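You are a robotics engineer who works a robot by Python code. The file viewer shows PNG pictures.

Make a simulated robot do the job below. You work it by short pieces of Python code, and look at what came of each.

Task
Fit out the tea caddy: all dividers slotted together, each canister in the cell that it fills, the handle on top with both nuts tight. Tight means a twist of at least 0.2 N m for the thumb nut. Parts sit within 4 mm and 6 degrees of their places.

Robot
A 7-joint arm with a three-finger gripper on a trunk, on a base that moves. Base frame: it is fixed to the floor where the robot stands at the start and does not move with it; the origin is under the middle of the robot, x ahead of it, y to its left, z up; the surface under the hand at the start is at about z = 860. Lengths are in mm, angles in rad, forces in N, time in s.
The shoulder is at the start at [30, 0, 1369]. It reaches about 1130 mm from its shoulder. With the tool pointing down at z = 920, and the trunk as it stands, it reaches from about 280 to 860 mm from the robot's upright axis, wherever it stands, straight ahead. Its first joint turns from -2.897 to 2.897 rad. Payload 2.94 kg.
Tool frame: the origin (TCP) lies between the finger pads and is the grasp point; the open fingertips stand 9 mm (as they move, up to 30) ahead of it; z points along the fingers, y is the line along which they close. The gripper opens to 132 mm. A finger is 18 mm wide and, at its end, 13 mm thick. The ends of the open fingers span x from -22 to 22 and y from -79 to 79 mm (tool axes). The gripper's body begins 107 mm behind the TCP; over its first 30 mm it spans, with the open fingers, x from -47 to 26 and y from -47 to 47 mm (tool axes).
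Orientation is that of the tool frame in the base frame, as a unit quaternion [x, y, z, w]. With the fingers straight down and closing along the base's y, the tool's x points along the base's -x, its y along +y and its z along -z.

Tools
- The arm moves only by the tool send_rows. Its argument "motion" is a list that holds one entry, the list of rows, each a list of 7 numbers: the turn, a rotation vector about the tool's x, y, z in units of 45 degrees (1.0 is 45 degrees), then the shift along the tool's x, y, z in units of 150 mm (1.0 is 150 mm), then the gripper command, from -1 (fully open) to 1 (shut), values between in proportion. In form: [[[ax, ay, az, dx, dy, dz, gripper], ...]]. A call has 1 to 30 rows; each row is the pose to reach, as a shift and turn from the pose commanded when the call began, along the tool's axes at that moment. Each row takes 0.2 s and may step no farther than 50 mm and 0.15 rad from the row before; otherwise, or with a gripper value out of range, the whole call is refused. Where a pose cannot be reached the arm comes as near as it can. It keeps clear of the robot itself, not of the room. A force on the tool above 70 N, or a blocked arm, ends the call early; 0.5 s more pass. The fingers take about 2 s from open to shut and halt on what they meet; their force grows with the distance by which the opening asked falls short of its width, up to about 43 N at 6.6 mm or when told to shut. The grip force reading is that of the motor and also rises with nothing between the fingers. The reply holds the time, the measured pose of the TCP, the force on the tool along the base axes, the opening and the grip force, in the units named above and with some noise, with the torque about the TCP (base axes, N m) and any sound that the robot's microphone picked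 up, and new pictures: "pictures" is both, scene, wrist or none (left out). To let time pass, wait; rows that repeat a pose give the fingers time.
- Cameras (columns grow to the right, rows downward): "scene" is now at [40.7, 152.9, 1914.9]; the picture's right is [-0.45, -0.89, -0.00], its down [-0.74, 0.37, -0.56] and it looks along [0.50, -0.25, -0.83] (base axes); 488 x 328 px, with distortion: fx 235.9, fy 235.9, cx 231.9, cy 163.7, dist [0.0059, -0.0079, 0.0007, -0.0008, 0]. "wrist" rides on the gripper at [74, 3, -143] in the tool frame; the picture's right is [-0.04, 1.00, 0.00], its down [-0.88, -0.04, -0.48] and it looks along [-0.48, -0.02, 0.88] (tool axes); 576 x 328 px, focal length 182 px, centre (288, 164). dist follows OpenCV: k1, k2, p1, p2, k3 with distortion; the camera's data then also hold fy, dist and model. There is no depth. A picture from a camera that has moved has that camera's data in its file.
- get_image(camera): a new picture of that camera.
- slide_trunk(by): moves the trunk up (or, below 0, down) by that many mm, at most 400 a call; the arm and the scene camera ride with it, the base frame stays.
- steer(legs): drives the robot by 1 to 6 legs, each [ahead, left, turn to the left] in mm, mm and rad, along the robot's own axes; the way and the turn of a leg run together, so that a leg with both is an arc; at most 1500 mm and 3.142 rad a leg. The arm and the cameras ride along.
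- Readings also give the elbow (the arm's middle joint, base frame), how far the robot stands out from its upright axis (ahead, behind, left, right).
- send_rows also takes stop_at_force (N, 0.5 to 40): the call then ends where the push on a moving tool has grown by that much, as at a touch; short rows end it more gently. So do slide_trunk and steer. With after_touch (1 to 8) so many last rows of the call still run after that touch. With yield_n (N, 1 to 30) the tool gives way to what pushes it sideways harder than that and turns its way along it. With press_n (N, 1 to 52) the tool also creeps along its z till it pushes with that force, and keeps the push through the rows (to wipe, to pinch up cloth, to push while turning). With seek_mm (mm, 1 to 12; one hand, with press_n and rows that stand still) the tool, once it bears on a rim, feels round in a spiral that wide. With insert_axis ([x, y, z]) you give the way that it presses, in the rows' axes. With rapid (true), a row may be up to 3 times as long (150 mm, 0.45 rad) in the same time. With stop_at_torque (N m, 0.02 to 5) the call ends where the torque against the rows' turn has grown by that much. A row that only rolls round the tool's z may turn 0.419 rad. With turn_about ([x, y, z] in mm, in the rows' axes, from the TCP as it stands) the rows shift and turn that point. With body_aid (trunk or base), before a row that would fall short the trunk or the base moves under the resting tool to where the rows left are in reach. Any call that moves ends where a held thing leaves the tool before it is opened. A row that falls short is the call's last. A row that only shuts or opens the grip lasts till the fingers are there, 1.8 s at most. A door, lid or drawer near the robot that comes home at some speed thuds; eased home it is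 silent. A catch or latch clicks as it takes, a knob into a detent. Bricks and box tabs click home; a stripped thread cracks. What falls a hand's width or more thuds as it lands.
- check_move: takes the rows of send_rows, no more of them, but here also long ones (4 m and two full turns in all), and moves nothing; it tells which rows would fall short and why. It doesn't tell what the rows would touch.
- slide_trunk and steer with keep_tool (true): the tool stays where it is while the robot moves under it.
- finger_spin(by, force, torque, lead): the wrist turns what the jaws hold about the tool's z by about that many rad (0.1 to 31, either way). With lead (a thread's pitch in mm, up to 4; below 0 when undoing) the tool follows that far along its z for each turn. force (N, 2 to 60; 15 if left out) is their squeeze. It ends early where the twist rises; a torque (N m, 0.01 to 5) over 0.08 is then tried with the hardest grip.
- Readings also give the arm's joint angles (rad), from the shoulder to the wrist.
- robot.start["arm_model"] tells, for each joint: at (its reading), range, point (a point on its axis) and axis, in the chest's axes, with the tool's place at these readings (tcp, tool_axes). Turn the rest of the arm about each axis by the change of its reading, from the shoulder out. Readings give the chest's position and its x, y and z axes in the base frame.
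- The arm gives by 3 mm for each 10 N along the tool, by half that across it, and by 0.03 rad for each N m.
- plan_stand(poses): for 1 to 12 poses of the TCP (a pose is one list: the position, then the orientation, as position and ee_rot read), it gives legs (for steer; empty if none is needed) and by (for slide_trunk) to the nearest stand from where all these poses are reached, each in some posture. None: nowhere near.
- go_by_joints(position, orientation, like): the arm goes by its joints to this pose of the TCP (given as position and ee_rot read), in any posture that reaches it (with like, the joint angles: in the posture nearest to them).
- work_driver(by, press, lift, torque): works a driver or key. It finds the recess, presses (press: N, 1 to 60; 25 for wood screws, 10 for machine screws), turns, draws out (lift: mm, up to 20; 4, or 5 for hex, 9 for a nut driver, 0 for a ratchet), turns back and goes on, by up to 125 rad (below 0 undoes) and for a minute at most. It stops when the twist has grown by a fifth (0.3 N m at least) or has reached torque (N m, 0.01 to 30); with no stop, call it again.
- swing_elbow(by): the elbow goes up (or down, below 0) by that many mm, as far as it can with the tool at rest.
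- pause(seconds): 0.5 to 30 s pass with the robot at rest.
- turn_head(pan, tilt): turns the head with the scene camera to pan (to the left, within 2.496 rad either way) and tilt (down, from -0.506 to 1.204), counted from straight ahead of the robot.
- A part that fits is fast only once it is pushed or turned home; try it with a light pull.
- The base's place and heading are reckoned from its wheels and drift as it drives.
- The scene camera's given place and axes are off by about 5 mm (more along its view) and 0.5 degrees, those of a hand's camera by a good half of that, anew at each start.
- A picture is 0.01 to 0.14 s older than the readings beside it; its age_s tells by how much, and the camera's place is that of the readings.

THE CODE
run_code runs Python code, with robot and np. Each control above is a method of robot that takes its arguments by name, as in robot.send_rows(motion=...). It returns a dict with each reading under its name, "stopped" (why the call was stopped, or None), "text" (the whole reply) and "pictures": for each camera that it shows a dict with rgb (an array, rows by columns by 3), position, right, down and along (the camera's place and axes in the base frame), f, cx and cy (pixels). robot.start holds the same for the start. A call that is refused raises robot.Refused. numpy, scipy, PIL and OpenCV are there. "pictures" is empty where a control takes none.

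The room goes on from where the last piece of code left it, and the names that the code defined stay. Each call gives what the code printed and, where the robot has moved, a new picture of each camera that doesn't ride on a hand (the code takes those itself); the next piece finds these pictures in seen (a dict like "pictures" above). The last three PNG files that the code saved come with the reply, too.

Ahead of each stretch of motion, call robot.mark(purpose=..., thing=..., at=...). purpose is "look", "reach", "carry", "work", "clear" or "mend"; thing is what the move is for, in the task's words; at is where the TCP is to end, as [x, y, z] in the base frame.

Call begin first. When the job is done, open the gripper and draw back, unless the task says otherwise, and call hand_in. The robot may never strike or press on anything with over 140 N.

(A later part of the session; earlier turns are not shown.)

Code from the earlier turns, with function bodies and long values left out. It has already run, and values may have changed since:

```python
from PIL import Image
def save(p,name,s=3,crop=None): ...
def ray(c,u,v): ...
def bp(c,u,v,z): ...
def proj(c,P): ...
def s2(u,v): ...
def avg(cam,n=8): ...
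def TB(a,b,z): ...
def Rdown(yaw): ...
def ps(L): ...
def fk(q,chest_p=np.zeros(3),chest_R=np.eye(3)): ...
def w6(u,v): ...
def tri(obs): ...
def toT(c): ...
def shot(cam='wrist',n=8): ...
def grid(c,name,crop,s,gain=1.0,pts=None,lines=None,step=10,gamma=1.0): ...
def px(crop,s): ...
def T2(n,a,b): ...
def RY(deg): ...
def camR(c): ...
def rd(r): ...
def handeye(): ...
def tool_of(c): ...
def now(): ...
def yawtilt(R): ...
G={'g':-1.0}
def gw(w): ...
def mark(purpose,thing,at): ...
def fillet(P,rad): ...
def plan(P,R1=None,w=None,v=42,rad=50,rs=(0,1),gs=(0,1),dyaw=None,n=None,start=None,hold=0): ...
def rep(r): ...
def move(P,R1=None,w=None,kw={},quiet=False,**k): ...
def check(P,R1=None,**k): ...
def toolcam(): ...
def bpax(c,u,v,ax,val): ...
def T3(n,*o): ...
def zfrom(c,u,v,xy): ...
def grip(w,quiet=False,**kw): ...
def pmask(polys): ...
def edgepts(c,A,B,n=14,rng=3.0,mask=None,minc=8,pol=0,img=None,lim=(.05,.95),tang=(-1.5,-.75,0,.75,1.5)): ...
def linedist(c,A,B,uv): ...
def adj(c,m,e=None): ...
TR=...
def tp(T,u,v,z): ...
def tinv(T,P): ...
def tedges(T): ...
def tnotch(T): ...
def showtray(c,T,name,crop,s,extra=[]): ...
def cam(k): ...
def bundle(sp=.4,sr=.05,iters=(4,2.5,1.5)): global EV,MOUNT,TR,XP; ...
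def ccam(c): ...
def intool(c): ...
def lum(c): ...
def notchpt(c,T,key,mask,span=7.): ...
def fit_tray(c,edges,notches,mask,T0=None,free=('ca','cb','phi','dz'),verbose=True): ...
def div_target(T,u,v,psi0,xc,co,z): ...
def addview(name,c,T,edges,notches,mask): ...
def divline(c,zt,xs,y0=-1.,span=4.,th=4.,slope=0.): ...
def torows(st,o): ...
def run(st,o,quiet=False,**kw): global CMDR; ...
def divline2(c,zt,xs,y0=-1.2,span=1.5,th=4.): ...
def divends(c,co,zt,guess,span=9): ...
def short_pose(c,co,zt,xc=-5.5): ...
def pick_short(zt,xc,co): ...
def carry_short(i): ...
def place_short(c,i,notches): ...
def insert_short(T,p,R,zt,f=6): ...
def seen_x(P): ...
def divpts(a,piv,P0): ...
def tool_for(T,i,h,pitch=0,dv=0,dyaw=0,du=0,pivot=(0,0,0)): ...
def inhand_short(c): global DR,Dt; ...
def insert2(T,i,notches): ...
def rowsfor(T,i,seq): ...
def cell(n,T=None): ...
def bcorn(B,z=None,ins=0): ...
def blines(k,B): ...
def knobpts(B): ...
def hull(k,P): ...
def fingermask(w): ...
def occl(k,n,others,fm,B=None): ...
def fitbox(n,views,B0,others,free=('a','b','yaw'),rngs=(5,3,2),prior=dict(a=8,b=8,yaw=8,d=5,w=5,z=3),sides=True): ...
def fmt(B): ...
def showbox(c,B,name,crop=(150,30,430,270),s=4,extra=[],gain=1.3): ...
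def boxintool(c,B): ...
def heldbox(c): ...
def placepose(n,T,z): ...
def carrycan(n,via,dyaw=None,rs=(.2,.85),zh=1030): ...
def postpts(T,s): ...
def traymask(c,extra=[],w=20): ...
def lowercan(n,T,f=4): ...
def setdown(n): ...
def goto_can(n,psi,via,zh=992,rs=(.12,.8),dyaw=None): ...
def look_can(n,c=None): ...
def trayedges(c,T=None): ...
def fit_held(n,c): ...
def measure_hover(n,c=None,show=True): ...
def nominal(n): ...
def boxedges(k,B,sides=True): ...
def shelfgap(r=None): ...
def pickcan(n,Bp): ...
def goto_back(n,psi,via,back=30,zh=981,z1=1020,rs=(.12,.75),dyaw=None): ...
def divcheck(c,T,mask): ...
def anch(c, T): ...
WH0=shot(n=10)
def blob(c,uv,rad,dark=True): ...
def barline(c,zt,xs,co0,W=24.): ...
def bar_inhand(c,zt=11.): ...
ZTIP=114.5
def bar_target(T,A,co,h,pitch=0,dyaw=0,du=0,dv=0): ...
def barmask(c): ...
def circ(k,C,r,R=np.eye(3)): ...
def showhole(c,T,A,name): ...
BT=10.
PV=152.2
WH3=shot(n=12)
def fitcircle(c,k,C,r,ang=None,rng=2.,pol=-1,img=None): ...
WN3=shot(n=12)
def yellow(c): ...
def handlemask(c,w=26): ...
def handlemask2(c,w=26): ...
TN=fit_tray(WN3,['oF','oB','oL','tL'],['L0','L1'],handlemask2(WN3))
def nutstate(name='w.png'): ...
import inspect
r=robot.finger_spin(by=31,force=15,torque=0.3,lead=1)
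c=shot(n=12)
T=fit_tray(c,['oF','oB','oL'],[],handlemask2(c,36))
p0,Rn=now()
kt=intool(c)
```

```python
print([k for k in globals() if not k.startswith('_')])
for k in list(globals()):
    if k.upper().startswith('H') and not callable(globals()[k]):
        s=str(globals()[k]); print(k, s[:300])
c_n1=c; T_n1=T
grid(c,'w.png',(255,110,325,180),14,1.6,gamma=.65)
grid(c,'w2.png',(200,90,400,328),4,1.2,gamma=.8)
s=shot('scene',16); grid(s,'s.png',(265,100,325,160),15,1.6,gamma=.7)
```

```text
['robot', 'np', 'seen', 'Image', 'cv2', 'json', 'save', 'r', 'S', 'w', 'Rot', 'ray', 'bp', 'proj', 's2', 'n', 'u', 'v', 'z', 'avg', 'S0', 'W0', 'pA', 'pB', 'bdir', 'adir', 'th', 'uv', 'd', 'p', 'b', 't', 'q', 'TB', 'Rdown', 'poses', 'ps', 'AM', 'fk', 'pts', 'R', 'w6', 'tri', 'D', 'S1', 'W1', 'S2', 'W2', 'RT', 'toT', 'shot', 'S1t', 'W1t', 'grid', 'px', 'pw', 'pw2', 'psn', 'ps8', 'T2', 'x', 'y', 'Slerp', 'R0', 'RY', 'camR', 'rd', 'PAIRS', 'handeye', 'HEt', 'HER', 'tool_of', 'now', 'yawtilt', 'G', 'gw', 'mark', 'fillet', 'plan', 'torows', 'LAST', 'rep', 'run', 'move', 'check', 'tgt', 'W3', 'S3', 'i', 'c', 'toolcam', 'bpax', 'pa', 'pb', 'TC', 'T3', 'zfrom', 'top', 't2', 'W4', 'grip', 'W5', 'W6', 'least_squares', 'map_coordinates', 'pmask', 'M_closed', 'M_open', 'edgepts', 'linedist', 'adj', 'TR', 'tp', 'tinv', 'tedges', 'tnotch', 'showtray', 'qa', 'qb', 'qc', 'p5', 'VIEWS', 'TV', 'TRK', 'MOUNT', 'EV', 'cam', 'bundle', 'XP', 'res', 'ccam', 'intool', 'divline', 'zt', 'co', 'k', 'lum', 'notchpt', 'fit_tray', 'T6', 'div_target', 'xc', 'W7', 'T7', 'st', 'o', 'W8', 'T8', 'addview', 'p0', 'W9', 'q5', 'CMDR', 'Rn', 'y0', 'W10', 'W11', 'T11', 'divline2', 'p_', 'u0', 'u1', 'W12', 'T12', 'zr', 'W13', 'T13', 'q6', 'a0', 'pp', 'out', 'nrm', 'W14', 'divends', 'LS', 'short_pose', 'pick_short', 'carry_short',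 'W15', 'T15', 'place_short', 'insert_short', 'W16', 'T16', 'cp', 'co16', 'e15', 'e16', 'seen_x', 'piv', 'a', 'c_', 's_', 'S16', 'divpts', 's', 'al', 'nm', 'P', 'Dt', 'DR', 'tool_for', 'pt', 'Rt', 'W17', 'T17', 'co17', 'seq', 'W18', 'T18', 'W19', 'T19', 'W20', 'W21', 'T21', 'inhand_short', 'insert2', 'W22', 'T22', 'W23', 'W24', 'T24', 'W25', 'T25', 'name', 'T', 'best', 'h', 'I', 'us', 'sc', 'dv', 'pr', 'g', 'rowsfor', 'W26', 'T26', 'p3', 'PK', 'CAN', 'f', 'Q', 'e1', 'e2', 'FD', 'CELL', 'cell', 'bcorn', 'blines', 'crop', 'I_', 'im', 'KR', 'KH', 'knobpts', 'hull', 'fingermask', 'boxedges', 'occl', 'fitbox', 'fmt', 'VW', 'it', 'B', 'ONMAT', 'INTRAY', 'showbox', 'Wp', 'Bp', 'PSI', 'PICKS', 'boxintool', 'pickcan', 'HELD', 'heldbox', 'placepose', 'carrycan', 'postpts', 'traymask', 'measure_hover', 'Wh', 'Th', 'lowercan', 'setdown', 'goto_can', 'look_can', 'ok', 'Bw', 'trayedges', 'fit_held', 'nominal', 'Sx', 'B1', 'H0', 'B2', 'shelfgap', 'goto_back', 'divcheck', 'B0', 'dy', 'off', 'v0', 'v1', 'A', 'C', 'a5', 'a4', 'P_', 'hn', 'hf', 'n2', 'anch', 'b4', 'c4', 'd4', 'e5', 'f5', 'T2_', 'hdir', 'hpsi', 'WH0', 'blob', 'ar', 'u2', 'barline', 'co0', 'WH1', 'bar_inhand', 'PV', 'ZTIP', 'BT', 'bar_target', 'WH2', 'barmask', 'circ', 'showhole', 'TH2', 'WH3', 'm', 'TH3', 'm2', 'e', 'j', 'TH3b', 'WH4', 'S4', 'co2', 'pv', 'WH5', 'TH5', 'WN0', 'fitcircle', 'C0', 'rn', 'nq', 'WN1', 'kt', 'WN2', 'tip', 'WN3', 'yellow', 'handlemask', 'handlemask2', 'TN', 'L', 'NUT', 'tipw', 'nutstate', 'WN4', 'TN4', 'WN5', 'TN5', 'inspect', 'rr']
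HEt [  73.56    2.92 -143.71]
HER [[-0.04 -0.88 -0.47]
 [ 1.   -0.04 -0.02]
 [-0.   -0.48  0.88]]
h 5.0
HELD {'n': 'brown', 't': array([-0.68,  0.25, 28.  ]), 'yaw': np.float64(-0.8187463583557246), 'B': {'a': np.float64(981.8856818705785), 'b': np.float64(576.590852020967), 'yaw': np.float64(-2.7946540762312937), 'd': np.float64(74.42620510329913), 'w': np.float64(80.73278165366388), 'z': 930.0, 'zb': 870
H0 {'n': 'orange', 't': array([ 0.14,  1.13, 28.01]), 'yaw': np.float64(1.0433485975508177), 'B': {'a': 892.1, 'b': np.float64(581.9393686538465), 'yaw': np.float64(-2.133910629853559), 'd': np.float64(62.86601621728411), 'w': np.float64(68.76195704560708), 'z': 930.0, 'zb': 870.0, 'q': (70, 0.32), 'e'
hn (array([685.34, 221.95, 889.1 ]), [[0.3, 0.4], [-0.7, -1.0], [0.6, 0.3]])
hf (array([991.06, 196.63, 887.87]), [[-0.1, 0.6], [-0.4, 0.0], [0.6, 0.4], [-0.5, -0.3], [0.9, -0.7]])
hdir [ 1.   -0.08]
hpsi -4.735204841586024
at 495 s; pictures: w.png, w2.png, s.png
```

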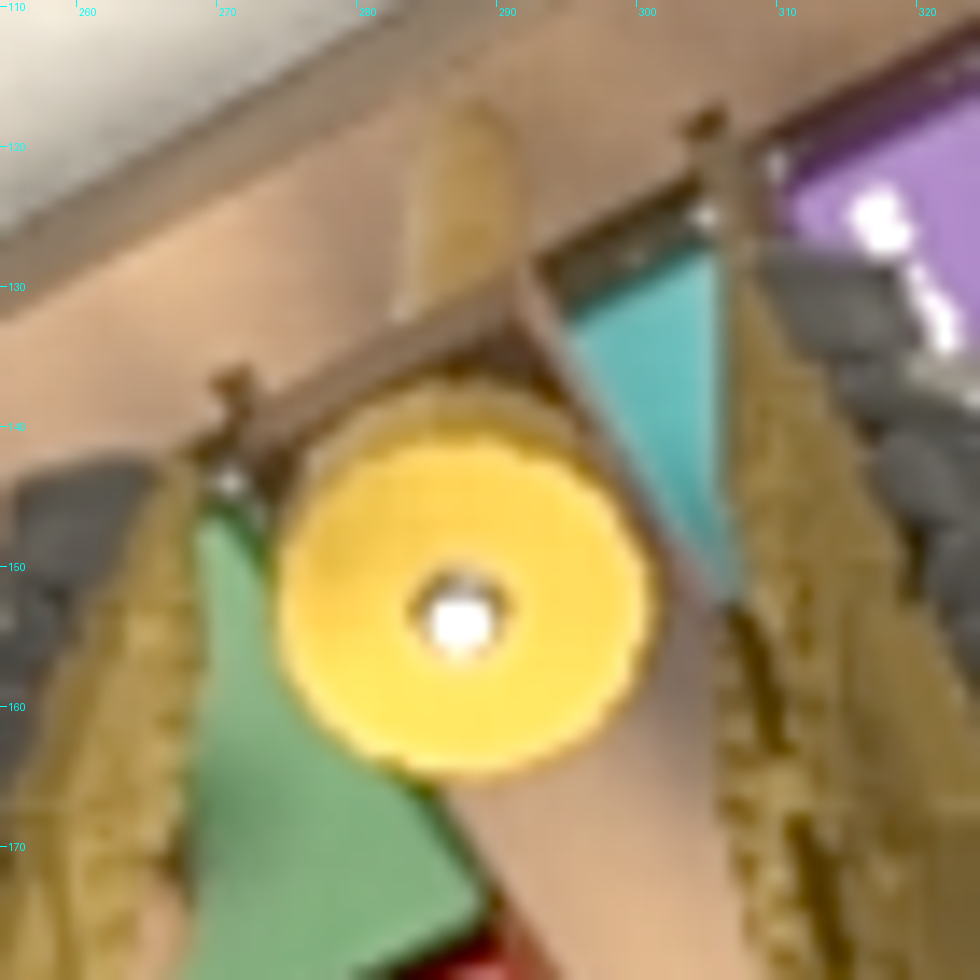

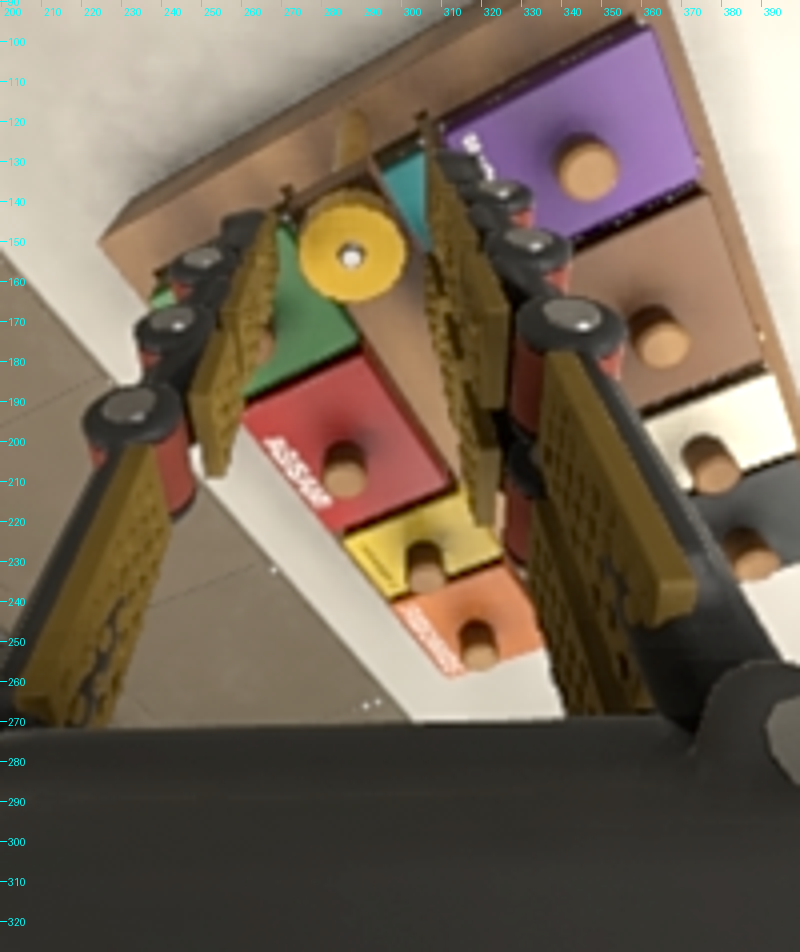

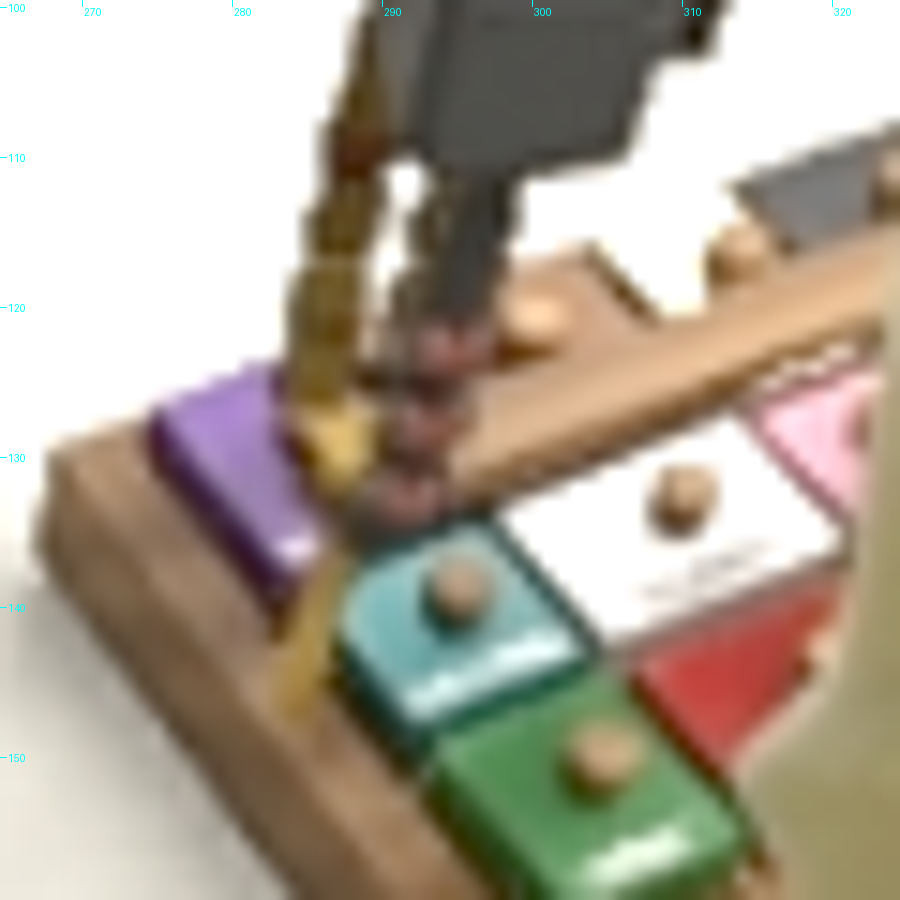

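```python
for nm in ('WH0','WH1','WH2','WH3','WH4','WH5','WN3','WN4','WN5'):
    c_=globals()[nm]; p_,R_=tool_of(c_); print(nm,p_,yawtilt(R_)[0])
print(PV,ZTIP,BT)
grid(WH3,'a.png',(0,0,576,328),2,1.2,gamma=.8)
grid(WH0,'b.png',(0,0,576,328),2,1.2,gamma=.8)
grid(WN3,'c.png',(240,90,336,190),9,1.4,gamma=.7)
```

```text
WH0 [785.84 211.92 936.23] -4.364768151119854
WH1 [786.24 213.88 900.42] -4.907510554721718
WH2 [ 713.85  -83.2  1062.93] -88.91103240829456
WH3 [ 713.15  -85.3  1054.7 ] -89.33109826323752
WH4 [ 713.33  -86.12 1042.78] -89.39043194630935
WH5 [ 713.92  -85.4  1026.54] -89.23339780495793
WN3 [ 711.57   -4.94 1068.64] -89.2552401006952
WN4 [ 710.87   15.23 1049.12] -89.23939965956346
WN5 [ 710.83   15.2  1049.11] -89.24248790564198
152.2 114.5 10.0
at 495 s; pictures: a.png, b.png, c.png
```

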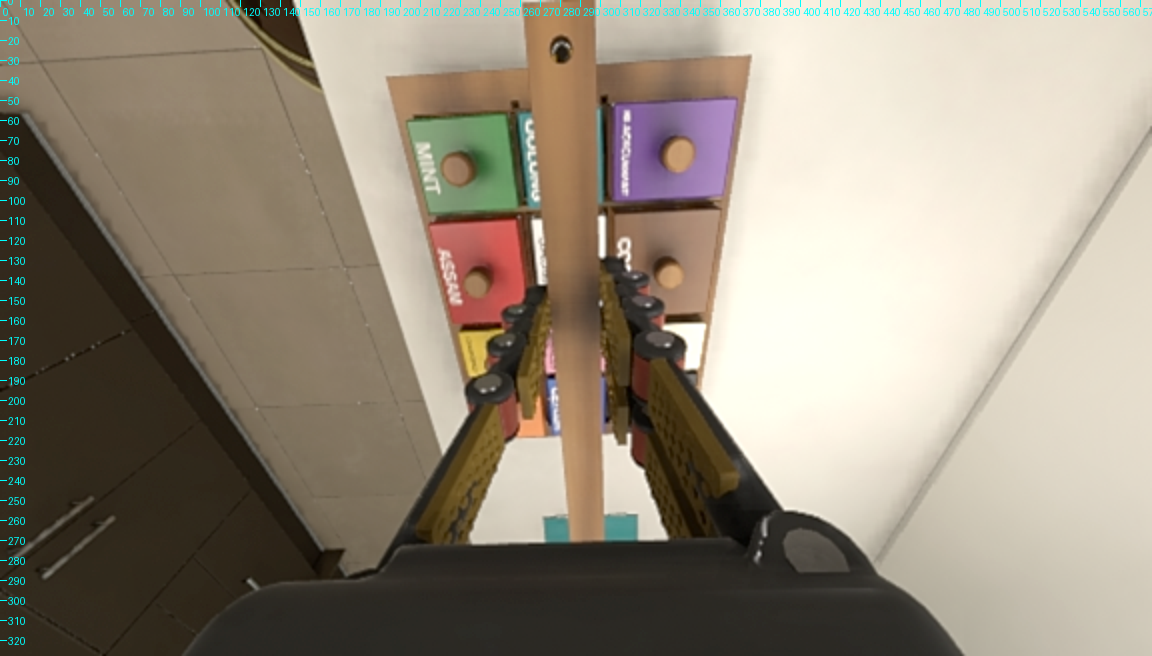

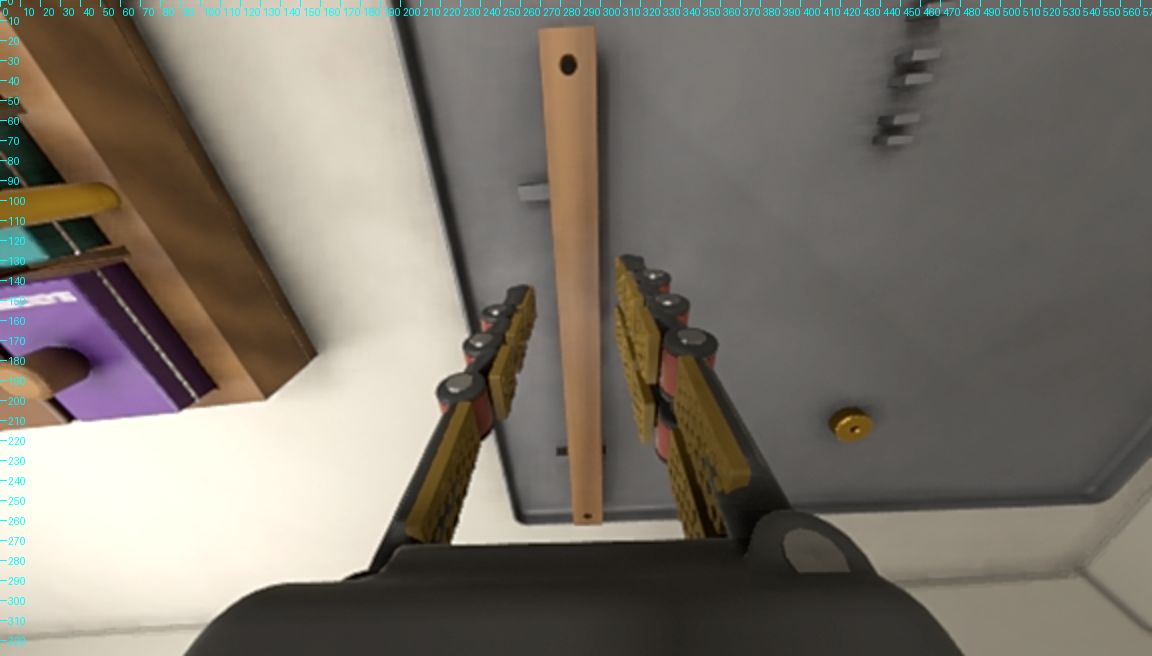

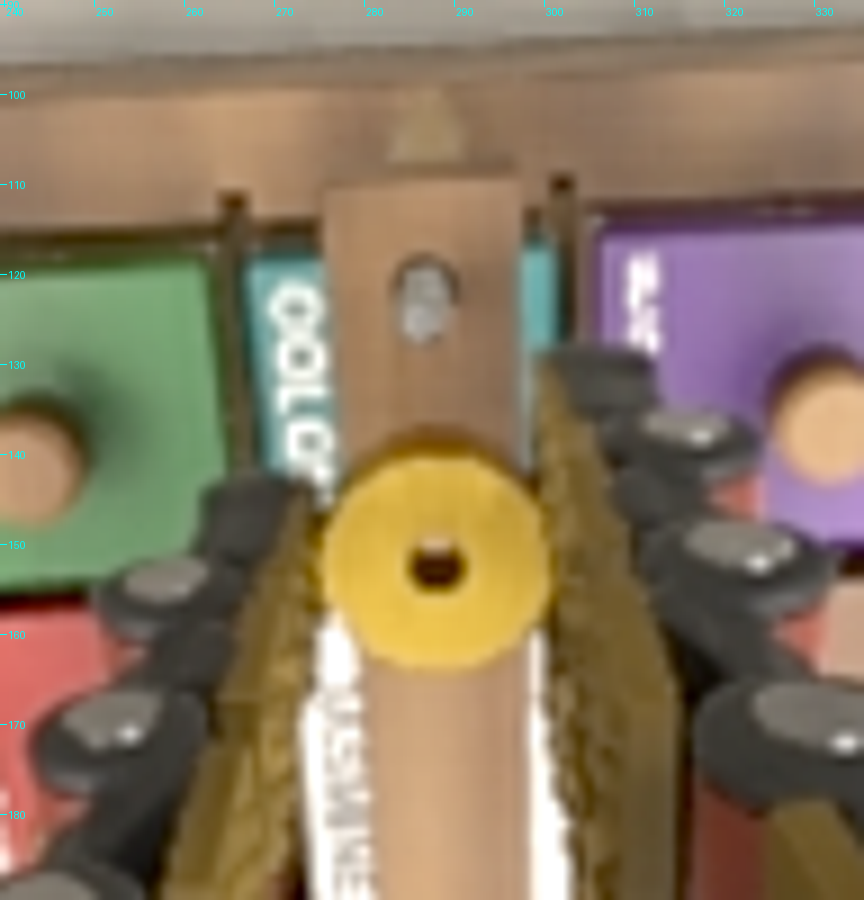

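```python
k=ccam(WH0)
grid(WH0,'b.png',(260,5,310,45),18,1.2,gamma=.8)
for z in (888.5,):
    A=bp(k,269.6,14.2,z);B=bp(k,296.8,12.8,z);Hh=bp(k,283.7,32,z); print(A,B,Hh,np.linalg.norm(A-B),np.linalg.norm((A+B)/2-Hh))
k=ccam(c_n1); T=T_n1
for z in (95,97,99,101,103):
    print(z,'top corner',tinv(T,bp(k,291.2,132.3,T['zr']+z))[:2],'bottom corner',tinv(T,bp(k,292,127.8,T['zr']+z-10))[:2], 'far edge',tinv(T,bp(k,289.3,174,T['zr']+z))[:2])
k=ccam(WN3)
for z in (95,97,99,101,103):
    print(z,[tinv(TN,bp(k,u,v,TN['zr']+z))[:2] for u,v in ((275.6,110),(297,108.9),(286.7,121.5))])
# drawn model
k=ccam(c_n1); p0,Rn=now(); kt=intool(c_n1)
L=[circ(k,tp(T,-.3,152.3,T['zr']+z),13) for z in (111,101)]
for z in (101,91):
    L.append(proj(k,np.array([tp(T,u,v,T['zr']+z) for u,v in ((-12,110),(-12,167.5),(12,167.5),(12,110))])))
grid(c_n1,'w.png',(255,110,325,180),14,1.6,gamma=.65,lines=L)
```

```text
[672.54 210.45 888.5 ] [674.37 232.9  888.5 ] [685.89 220.46 888.5 ] 22.524514800273888 12.491008682047614
95 top corner [  9.86 163.63] bottom corner [ 11.39 164.48] far edge [-16.13 120.91]
97 top corner [ 10.18 164.25] bottom corner [ 11.68 165.05] far edge [-15.52 122.01]
99 top corner [ 10.5  164.87] bottom corner [ 11.97 165.63] far edge [-14.9  123.11]
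101 top corner [ 10.83 165.49] bottom corner [ 12.25 166.21] far edge [-14.29 124.22]
103 top corner [ 11.15 166.11] bottom corner [ 12.54 166.79] far edge [-13.67 125.32]
95 [array([-11.03, 164.37]), array([ 12.32, 164.49]), array([  0.44, 151.19])]
97 [array([-10.87, 164.78]), array([ 12.25, 164.89]), array([  0.49, 151.73])]
99 [array([-10.71, 165.18]), array([ 12.18, 165.3 ]), array([  0.54, 152.26])]
101 [array([-10.55, 165.59]), array([ 12.12, 165.7 ]), array([  0.59, 152.8 ])]
103 [array([-10.38, 165.99]), array([ 12.05, 166.11]), array([  0.64, 153.33])]
at 495 s; pictures: b.png, w.png
```

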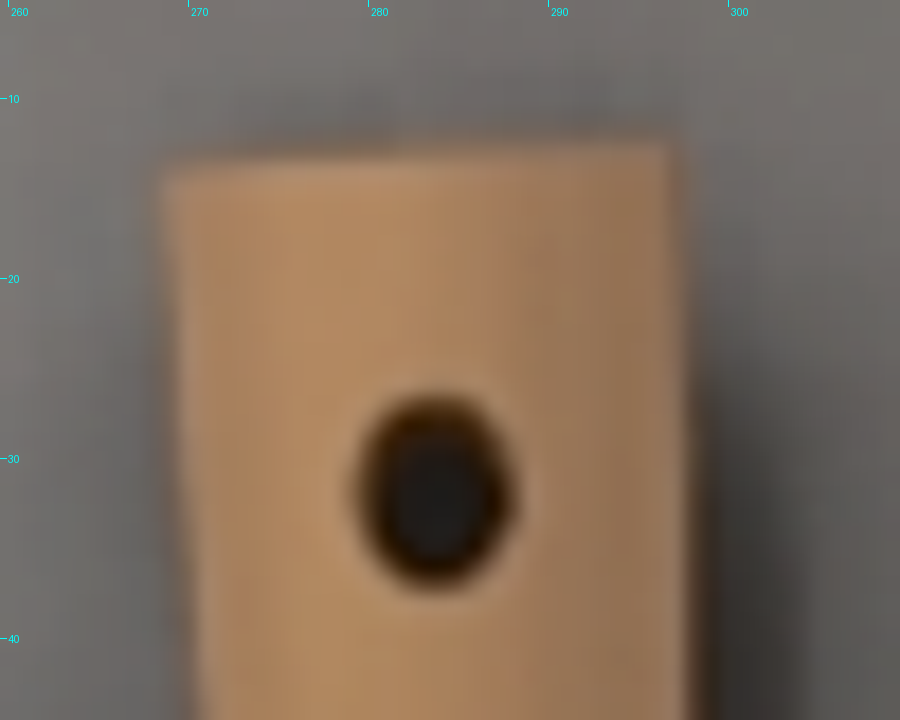

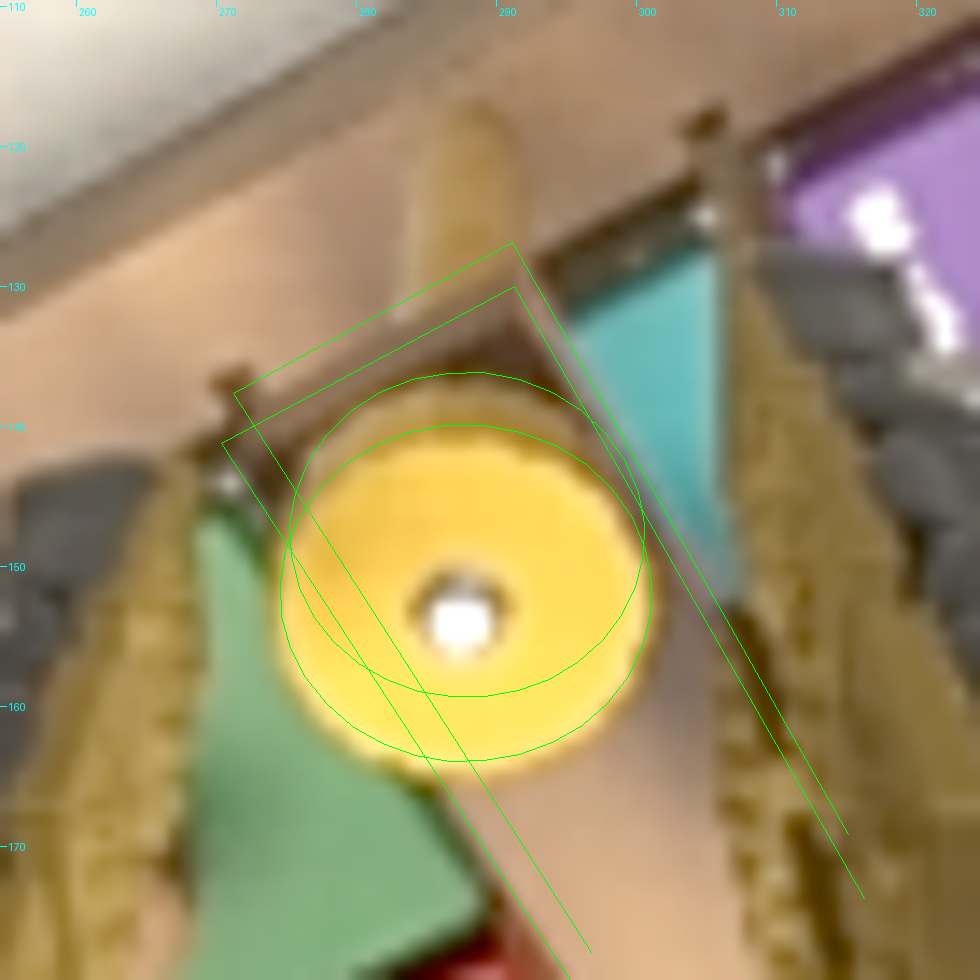

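```python
p0,Rn=now()
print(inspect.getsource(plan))
via=np.array([820,210,1020.])
k=toolcam(via,RY(-68)) if 'toolcam' in globals() else None
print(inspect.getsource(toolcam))
```

```text
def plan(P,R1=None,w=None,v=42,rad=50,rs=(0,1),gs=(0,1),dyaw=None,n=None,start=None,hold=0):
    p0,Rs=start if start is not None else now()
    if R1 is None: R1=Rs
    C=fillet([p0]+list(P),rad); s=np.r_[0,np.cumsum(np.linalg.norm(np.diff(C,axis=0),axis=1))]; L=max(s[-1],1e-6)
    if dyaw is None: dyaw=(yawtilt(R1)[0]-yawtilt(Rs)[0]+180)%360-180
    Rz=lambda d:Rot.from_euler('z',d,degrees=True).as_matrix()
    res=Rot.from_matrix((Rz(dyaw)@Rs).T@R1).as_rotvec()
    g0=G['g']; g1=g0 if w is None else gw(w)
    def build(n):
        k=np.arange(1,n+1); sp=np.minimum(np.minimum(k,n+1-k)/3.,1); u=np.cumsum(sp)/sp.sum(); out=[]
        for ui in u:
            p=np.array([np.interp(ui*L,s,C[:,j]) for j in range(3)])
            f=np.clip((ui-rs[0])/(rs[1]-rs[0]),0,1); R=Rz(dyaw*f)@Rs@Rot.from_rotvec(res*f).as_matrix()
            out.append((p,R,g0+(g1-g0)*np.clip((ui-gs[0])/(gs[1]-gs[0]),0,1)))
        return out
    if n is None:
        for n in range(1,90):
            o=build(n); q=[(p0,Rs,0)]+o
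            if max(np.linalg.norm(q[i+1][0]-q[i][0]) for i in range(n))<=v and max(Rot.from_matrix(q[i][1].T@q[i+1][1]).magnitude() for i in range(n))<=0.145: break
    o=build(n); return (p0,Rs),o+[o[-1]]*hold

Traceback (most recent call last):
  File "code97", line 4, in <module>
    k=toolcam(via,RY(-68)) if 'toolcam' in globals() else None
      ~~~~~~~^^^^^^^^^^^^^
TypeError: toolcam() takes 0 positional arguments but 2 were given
at 495 s; pictures: none, as the robot has not moved
```

```python
p0,Rn=now(); N2=np.array([925.4,400.5,930.])
mark('reach','second thumb nut',[925.4,400.5,896.4])
move([p0+[0,0,26],p0+[25,50,26],[820,210,1020]],RY(-70),w=42,rad=14,rs=(.12,1),gs=(.1,.6))
WV=shot(n=6)
move([[905,365,965],N2],RY(-45),rad=30)
WN6=shot(n=10)
k=ccam(WV); uv=proj(k,np.array([[711.3,14.5,1020.]]))[0]; print(uv)
u,v=int(uv[0]),int(uv[1])
grid(WV,'a.png',(u-35,v-35,u+35,v+35),13,1.5,gamma=.7)
grid(WV,'b.png',(0,0,576,328),2,1.2,gamma=.8)
k=ccam(WN6); uv=proj(k,np.array([[925.4,400.5,880.2]]))[0]; print(uv)
C2,rn,nq=fitcircle(WN6,k,[925.4,400.5,880.2],13,rng=3); print(C2,rn,nq)
grid(WN6,'c.png',(240,90,336,190),9,1.3,gamma=.8,lines=[circ(k,C2,rn)])
```

```text
t 497.5 p [ 820.41  209.45 1019.79] yaw -70.48 tilt [ 0.01 -0.3 ] F [0.7  0.22 0.  ] M [ 0.02  0.01 -0.01] w 41.8 gf 0.1 stop None
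   > joints allow a turn about the tool's z of: [1.92, -4.014]
t 499.7 p [923.87 401.04 928.35] yaw -44.65 tilt [-0.01  0.11] F [-0.45 -0.41 -0.1 ] M [0.   0.01 0.04] w 41.8 gf 0.0 stop None
   > joints allow a turn about the tool's z of: [2.094, -3.84]
[163.39 266.4 ]
[288.22 142.66]
[924.66 401.16 880.2 ] 12.706759810895095 36
at 500 s; pictures: scene, a.png, b.png, c.png
```

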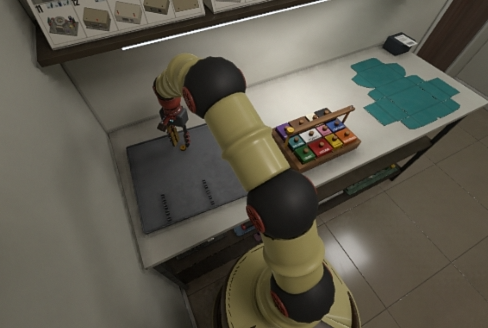

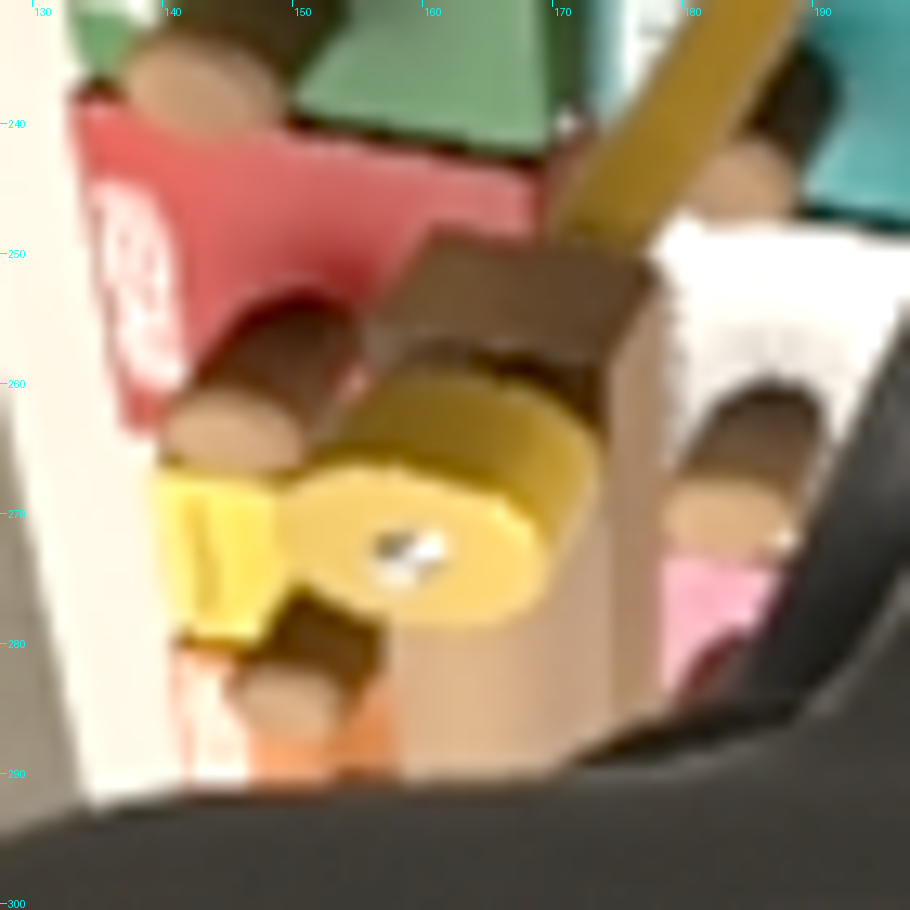

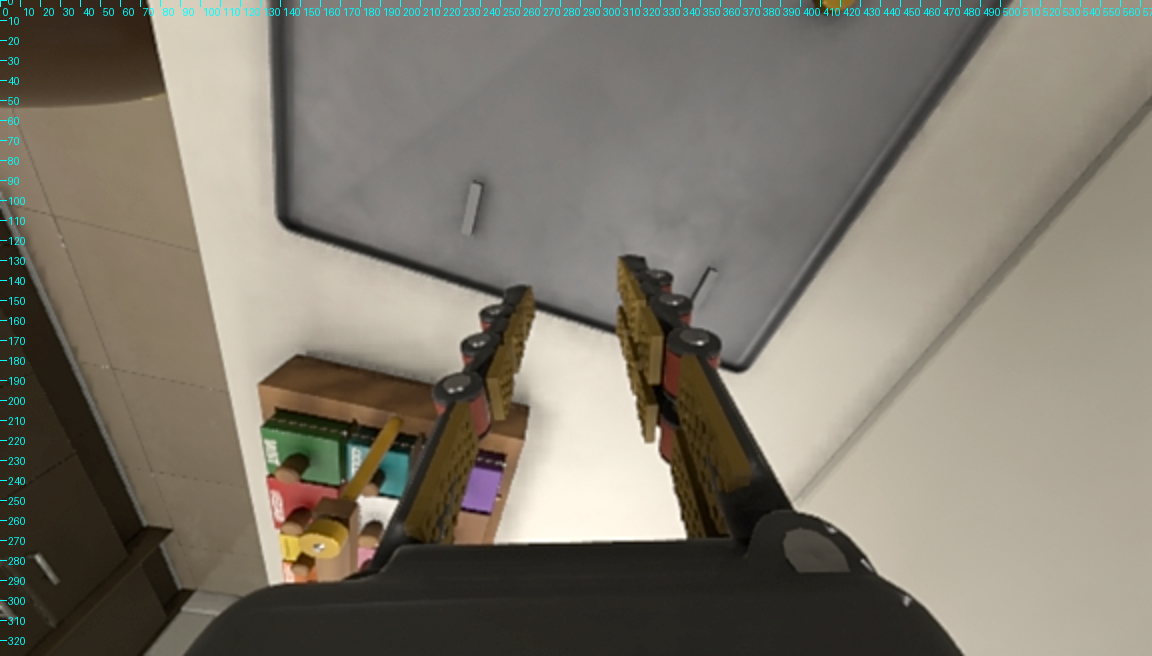

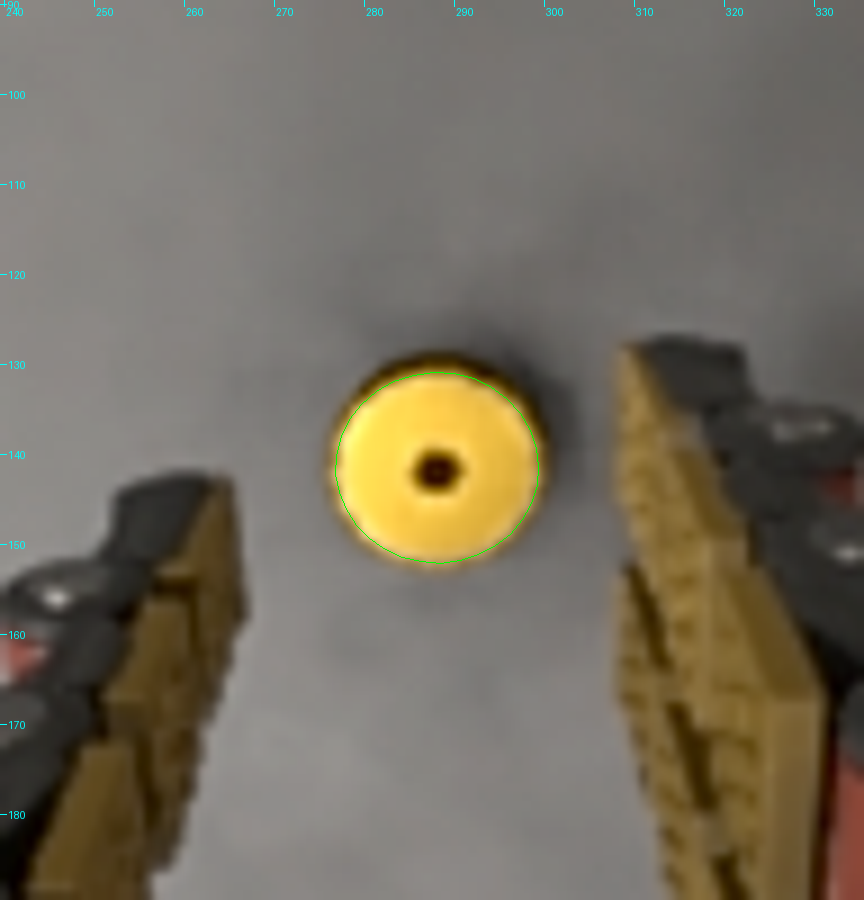

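```python
k=ccam(WV)
TV_=fit_tray(WV,['oL','oF'],[],fingermask(42),free=('ca','cb','phi'))
def trT(obs):
    A=np.zeros((3,3));b=np.zeros(3)
    for c_,T_,u,v in obs:
        k_=ccam(c_); o=tinv(T_,np.array(k_['position']))-[0,0,T_['zr']]; d=tinv(T_,bp(k_,u,v,900.))-[0,0,T_['zr']]-o; d/=np.linalg.norm(d); M=np.eye(3)-np.outer(d,d); A+=M;b+=M@o
    P=np.linalg.solve(A,b); return P,[np.round(proj(ccam(c_),tp(T_,P[0],P[1],P[2]+T_['zr'])[None])[0]-[u,v],1) for c_,T_,u,v in obs]
print('nut top centre',trT([(WV,TV_,159.4,272.5),(c_n1,T_n1,287.4,152.8)]))
print('handle top corner',trT([(WV,TV_,174.3,258.5),(c_n1,T_n1,291.2,132.3),(WN3,TN,297,108.9)]))
print('handle bottom corner',trT([(WV,TV_,178.5,250.4),(c_n1,T_n1,292,127.8)]))
print('handle top corner F',trT([(WV,TV_,155.3,256.3),(WN3,TN,275.6,110)]))
grid(WV,'a.png',(143,240,188,285),21,1.9,gamma=.6,step=5)
# nut on the mat from the side, and in WH0
grid(WH0,'b.png',(408,197,442,227),28,1.9,gamma=.6,step=5)
```

```text
tray {'ca': 707.66, 'cb': -139.14, 'phi': 0.08, 'zr': 914.72} {'oL': (13, -0.0), 'oF': (18, -0.4), 'p': (4, -0.2)}
nut top centre (array([  1.28, 152.34, 112.57]), [array([-1.6, -0.3]), array([ 1.8, -0.5])])
handle top corner (array([ 12.33, 164.98,  99.41]), [array([-1.6, -0.4]), array([ 1.6, -0.8]), array([0.2, 0.4])])
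handle bottom corner (array([ 12.73, 165.07,  87.82]), [array([-0.7, -0.2]), array([ 0.9, -0.2])])
handle top corner F (array([ -9.46, 165.11, 100.78]), [array([-0.9, -0.4]), array([1.1, 0.4])])
at 500 s; pictures: a.png, b.png
```

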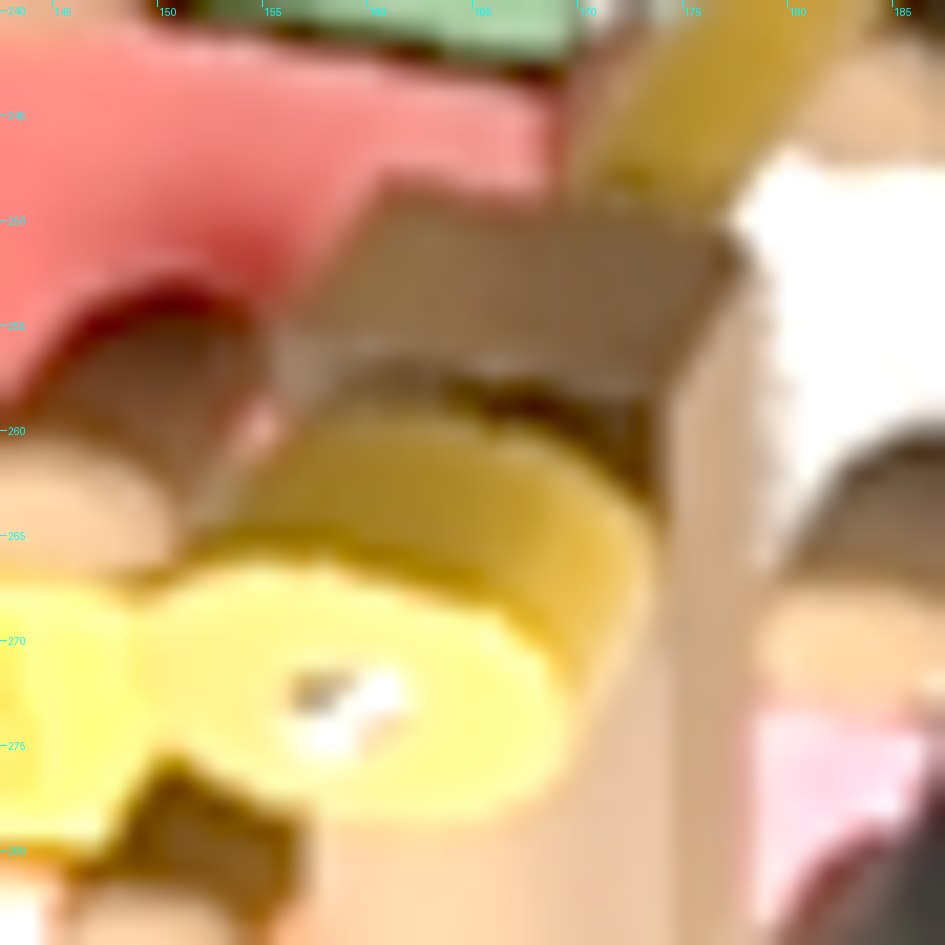

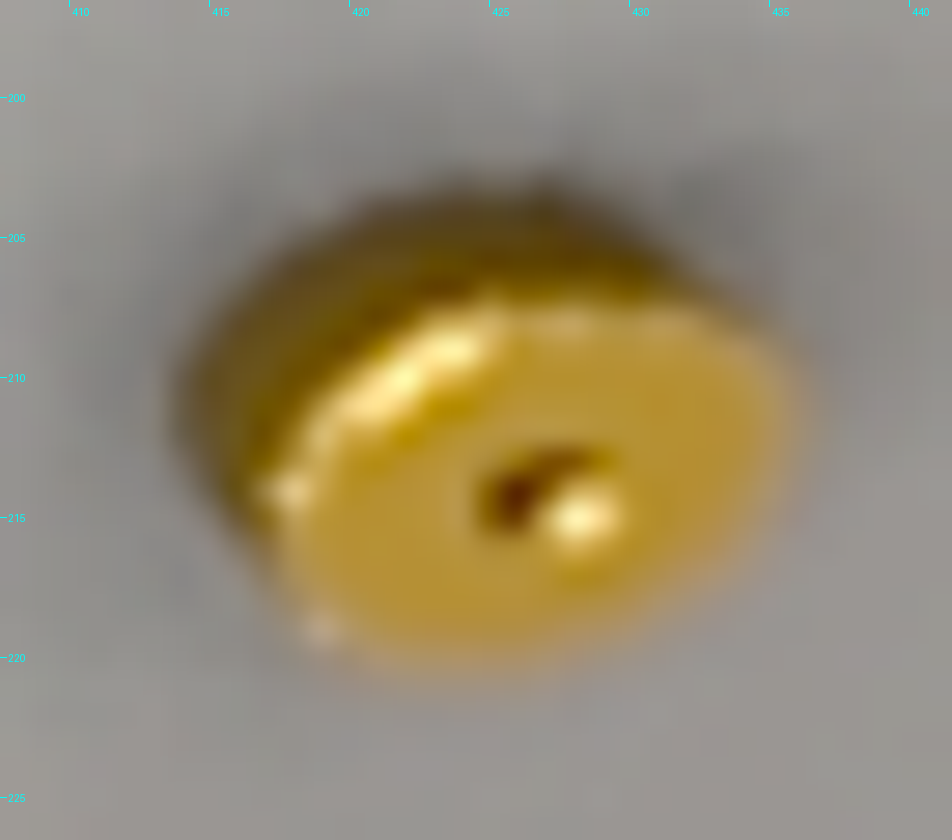

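```python
k=ccam(WH0)
C_,r_,_=fitcircle(WH0,k,bp(k,427,214,880.2),13,img=yellow(WH0),rng=3); print(C_,r_)
ims=[grid(WH0,None,(408,197,442,227),16,1.9,gamma=.6,step=5,lines=[circ(k,C_,13),circ(k,C_-[0,0,t],13)]) for t in (7,10)]
k=ccam(WV)
C_,r_,_=fitcircle(WV,k,bp(k,159.4,272.5,1027.),13,img=lum(WV),rng=3,ang=np.r_[30:150:10,220:300:10]); print(C_,r_)
C_=bp(k,159.5,272.6,1027.)
ims+=[grid(WV,None,(145,246,179,280),16,1.6,gamma=.6,step=5,lines=[circ(k,C_,13),circ(k,C_-[0,0,t],13)]) for t in (7,10)]
im=Image.new('RGB',(1088,1024))
for i,x in enumerate(ims): im.paste(x,((i%2)*544,(i//2)*480))
im.save('a.png')
# heights of the handle end's edges, if the end lies e from the nut's axis
for e in (12.5,13,14,15):
    for nm,(u,v) in (('topedge',(165,257.2)),('botedge',(170,249.2))):
        print(e,nm,bpax(k,u,v,1,C_[1]+e)-C_)
print('nut low edge',bpax(k,164.5,259.3,1,C_[1]+12.8)-C_,'nut top edge',bpax(k,160,266.4,1,C_[1]+12.8)-C_)
for nm in ('WN0','WN1','WN2'):
    c_=globals()[nm]; print(nm,tool_of(c_)[0],yawtilt(tool_of(c_)[1])[0],proj(ccam(c_),np.array([[925.4,400.5,880.]])))
```

```text
[924.24 397.98 880.2 ] 12.638395036745253
[ 710.14   11.67 1027.  ] 13.405867397233962
12.5 topedge [ -0.41  12.5  -12.85]
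12.5 botedge [ -0.55  12.5  -24.49]
13 topedge [ -0.23  13.   -12.56]
13 botedge [ -0.38  13.   -24.18]
14 topedge [  0.11  14.   -11.98]
14 botedge [ -0.03  14.   -23.56]
15 topedge [  0.46  15.   -11.39]
15 botedge [  0.32  15.   -22.93]
nut low edge [ 0.63 12.8  -9.95] nut top edge [ 0.64 12.8  -0.57]
WN0 [636.05 272.87 927.31] -89.29535987761454 [[665.64 -27.86]]
WN1 [638.33 271.78 893.01] -89.29032071130909 [[759.38 -53.89]]
WN2 [638.23 271.63 896.6 ] -89.31839317354509 [[747.89 -51.51]]
at 500 s; pictures: a.png
```

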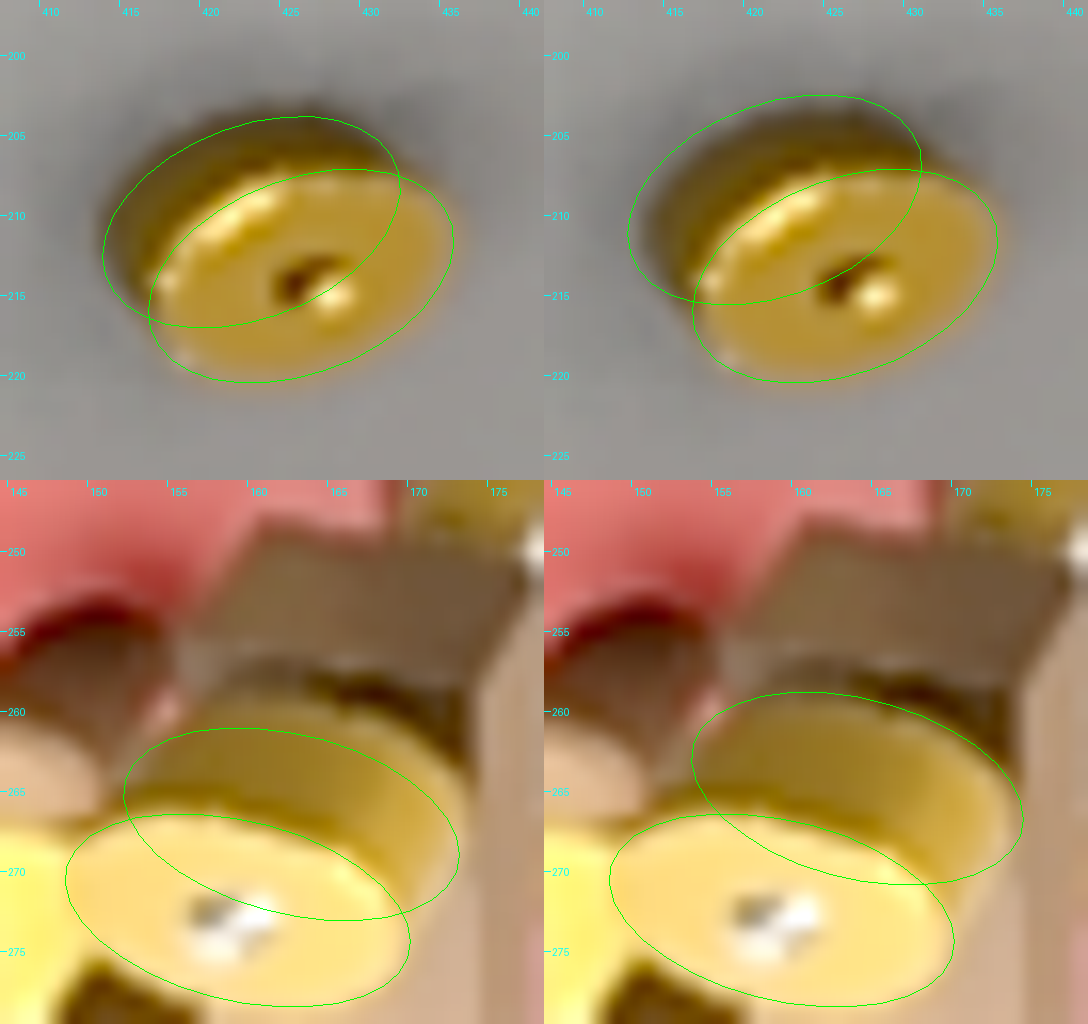

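```python
p0,Rn=now(); R1=RY(-45)
tg=np.r_[C2[:2],896.3]-R1@np.array([.2,.5,0])
mark('reach','second thumb nut',tg)
r=move([np.r_[tg[:2],908],tg],R1,v=12,rad=5,kw=dict(stop_at_force=3))
r=grip(0)
WN7=shot(n=10); kt=intool(WN7)
for z in (16,17.3):
    print(fitcircle(WN7,kt,[.6,.6,z],12.7,ang=np.r_[-50:51:10,130:231:10],img=yellow(WN7),rng=2.5))
grid(WN7,'c.png',(250,110,326,180),12,1.3,gamma=.8)
```

```text
t 502.0 p [925.36 400.1  897.14] yaw -44.74 tilt [-0.09 -0.35] F [-0.27  0.42 -0.5 ] M [ 0.01 -0.04 -0.01] w 41.8 gf 0.1 stop None
   > joints allow a turn about the tool's z of: [2.094, -3.84]
t 503.2 p [924.81 400.07 896.95] yaw -44.75 tilt [ 0.12 -0.27] F [-0.35  0.72  1.2 ] M [ 0.03 -0.01 -0.01] w 24.1 gf 42.6 stop None
   > mean force: [0.21, 0.41, 0.4]
   > joints allow a turn about the tool's z of: [2.094, -3.84]
(array([ 0.75, -0.18, 16.  ]), np.float64(12.787142166622885), 22)
(array([ 0.15, -0.23, 17.3 ]), np.float64(12.885574085261414), 22)
at 503 s; pictures: scene, c.png
```

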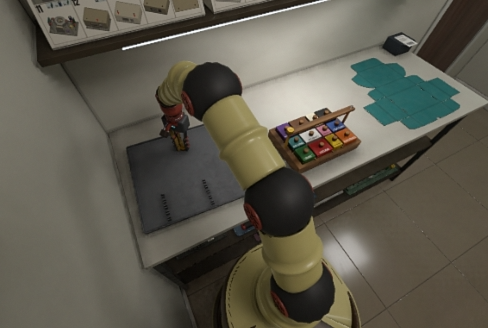

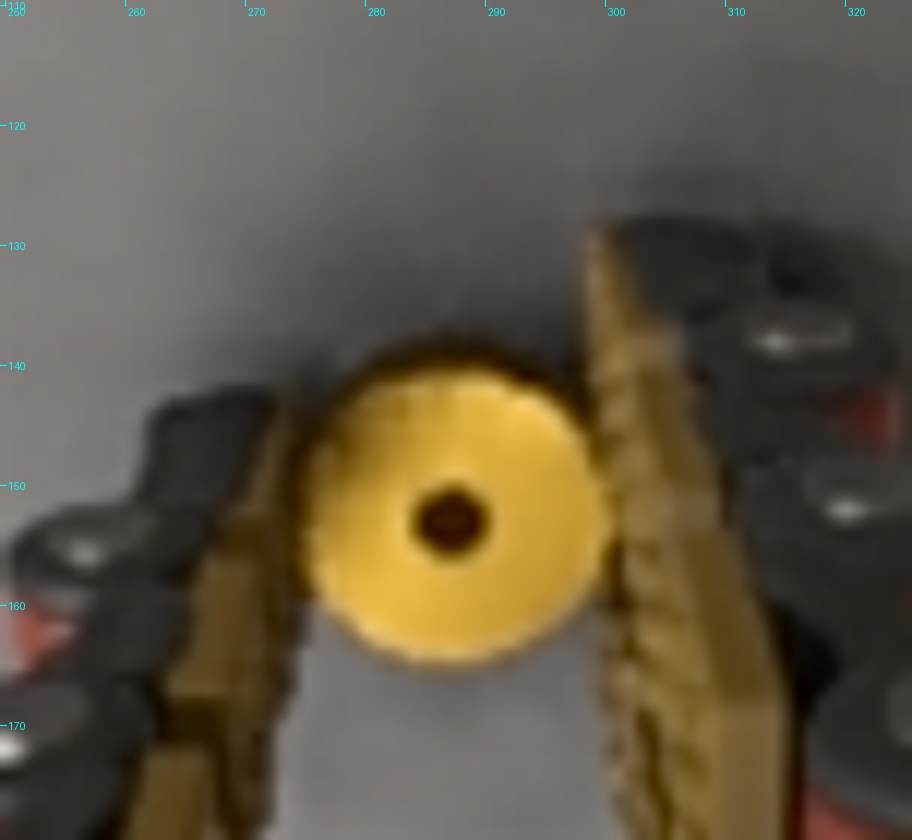

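```python
p0,Rn=now()
tipR=tp(TR,.2,-152.3,TR['zr']+114.5); print(tipR)
tg=tipR+[22,0,39]
P=[p0+[0,0,45],[870,290,1000],[790,-20,1082],[750,-262,1080],tg]
st,o=plan(P,RY(0),rad=45,rs=(.08,.85))
ck=robot.check_move(motion=[torows(st,o[::2]+[o[-1]])]); print(ck['text'][:400])
```

```text
[ 715.75 -290.3  1029.22]
every row is in reach
at 503 s; pictures: scene
```

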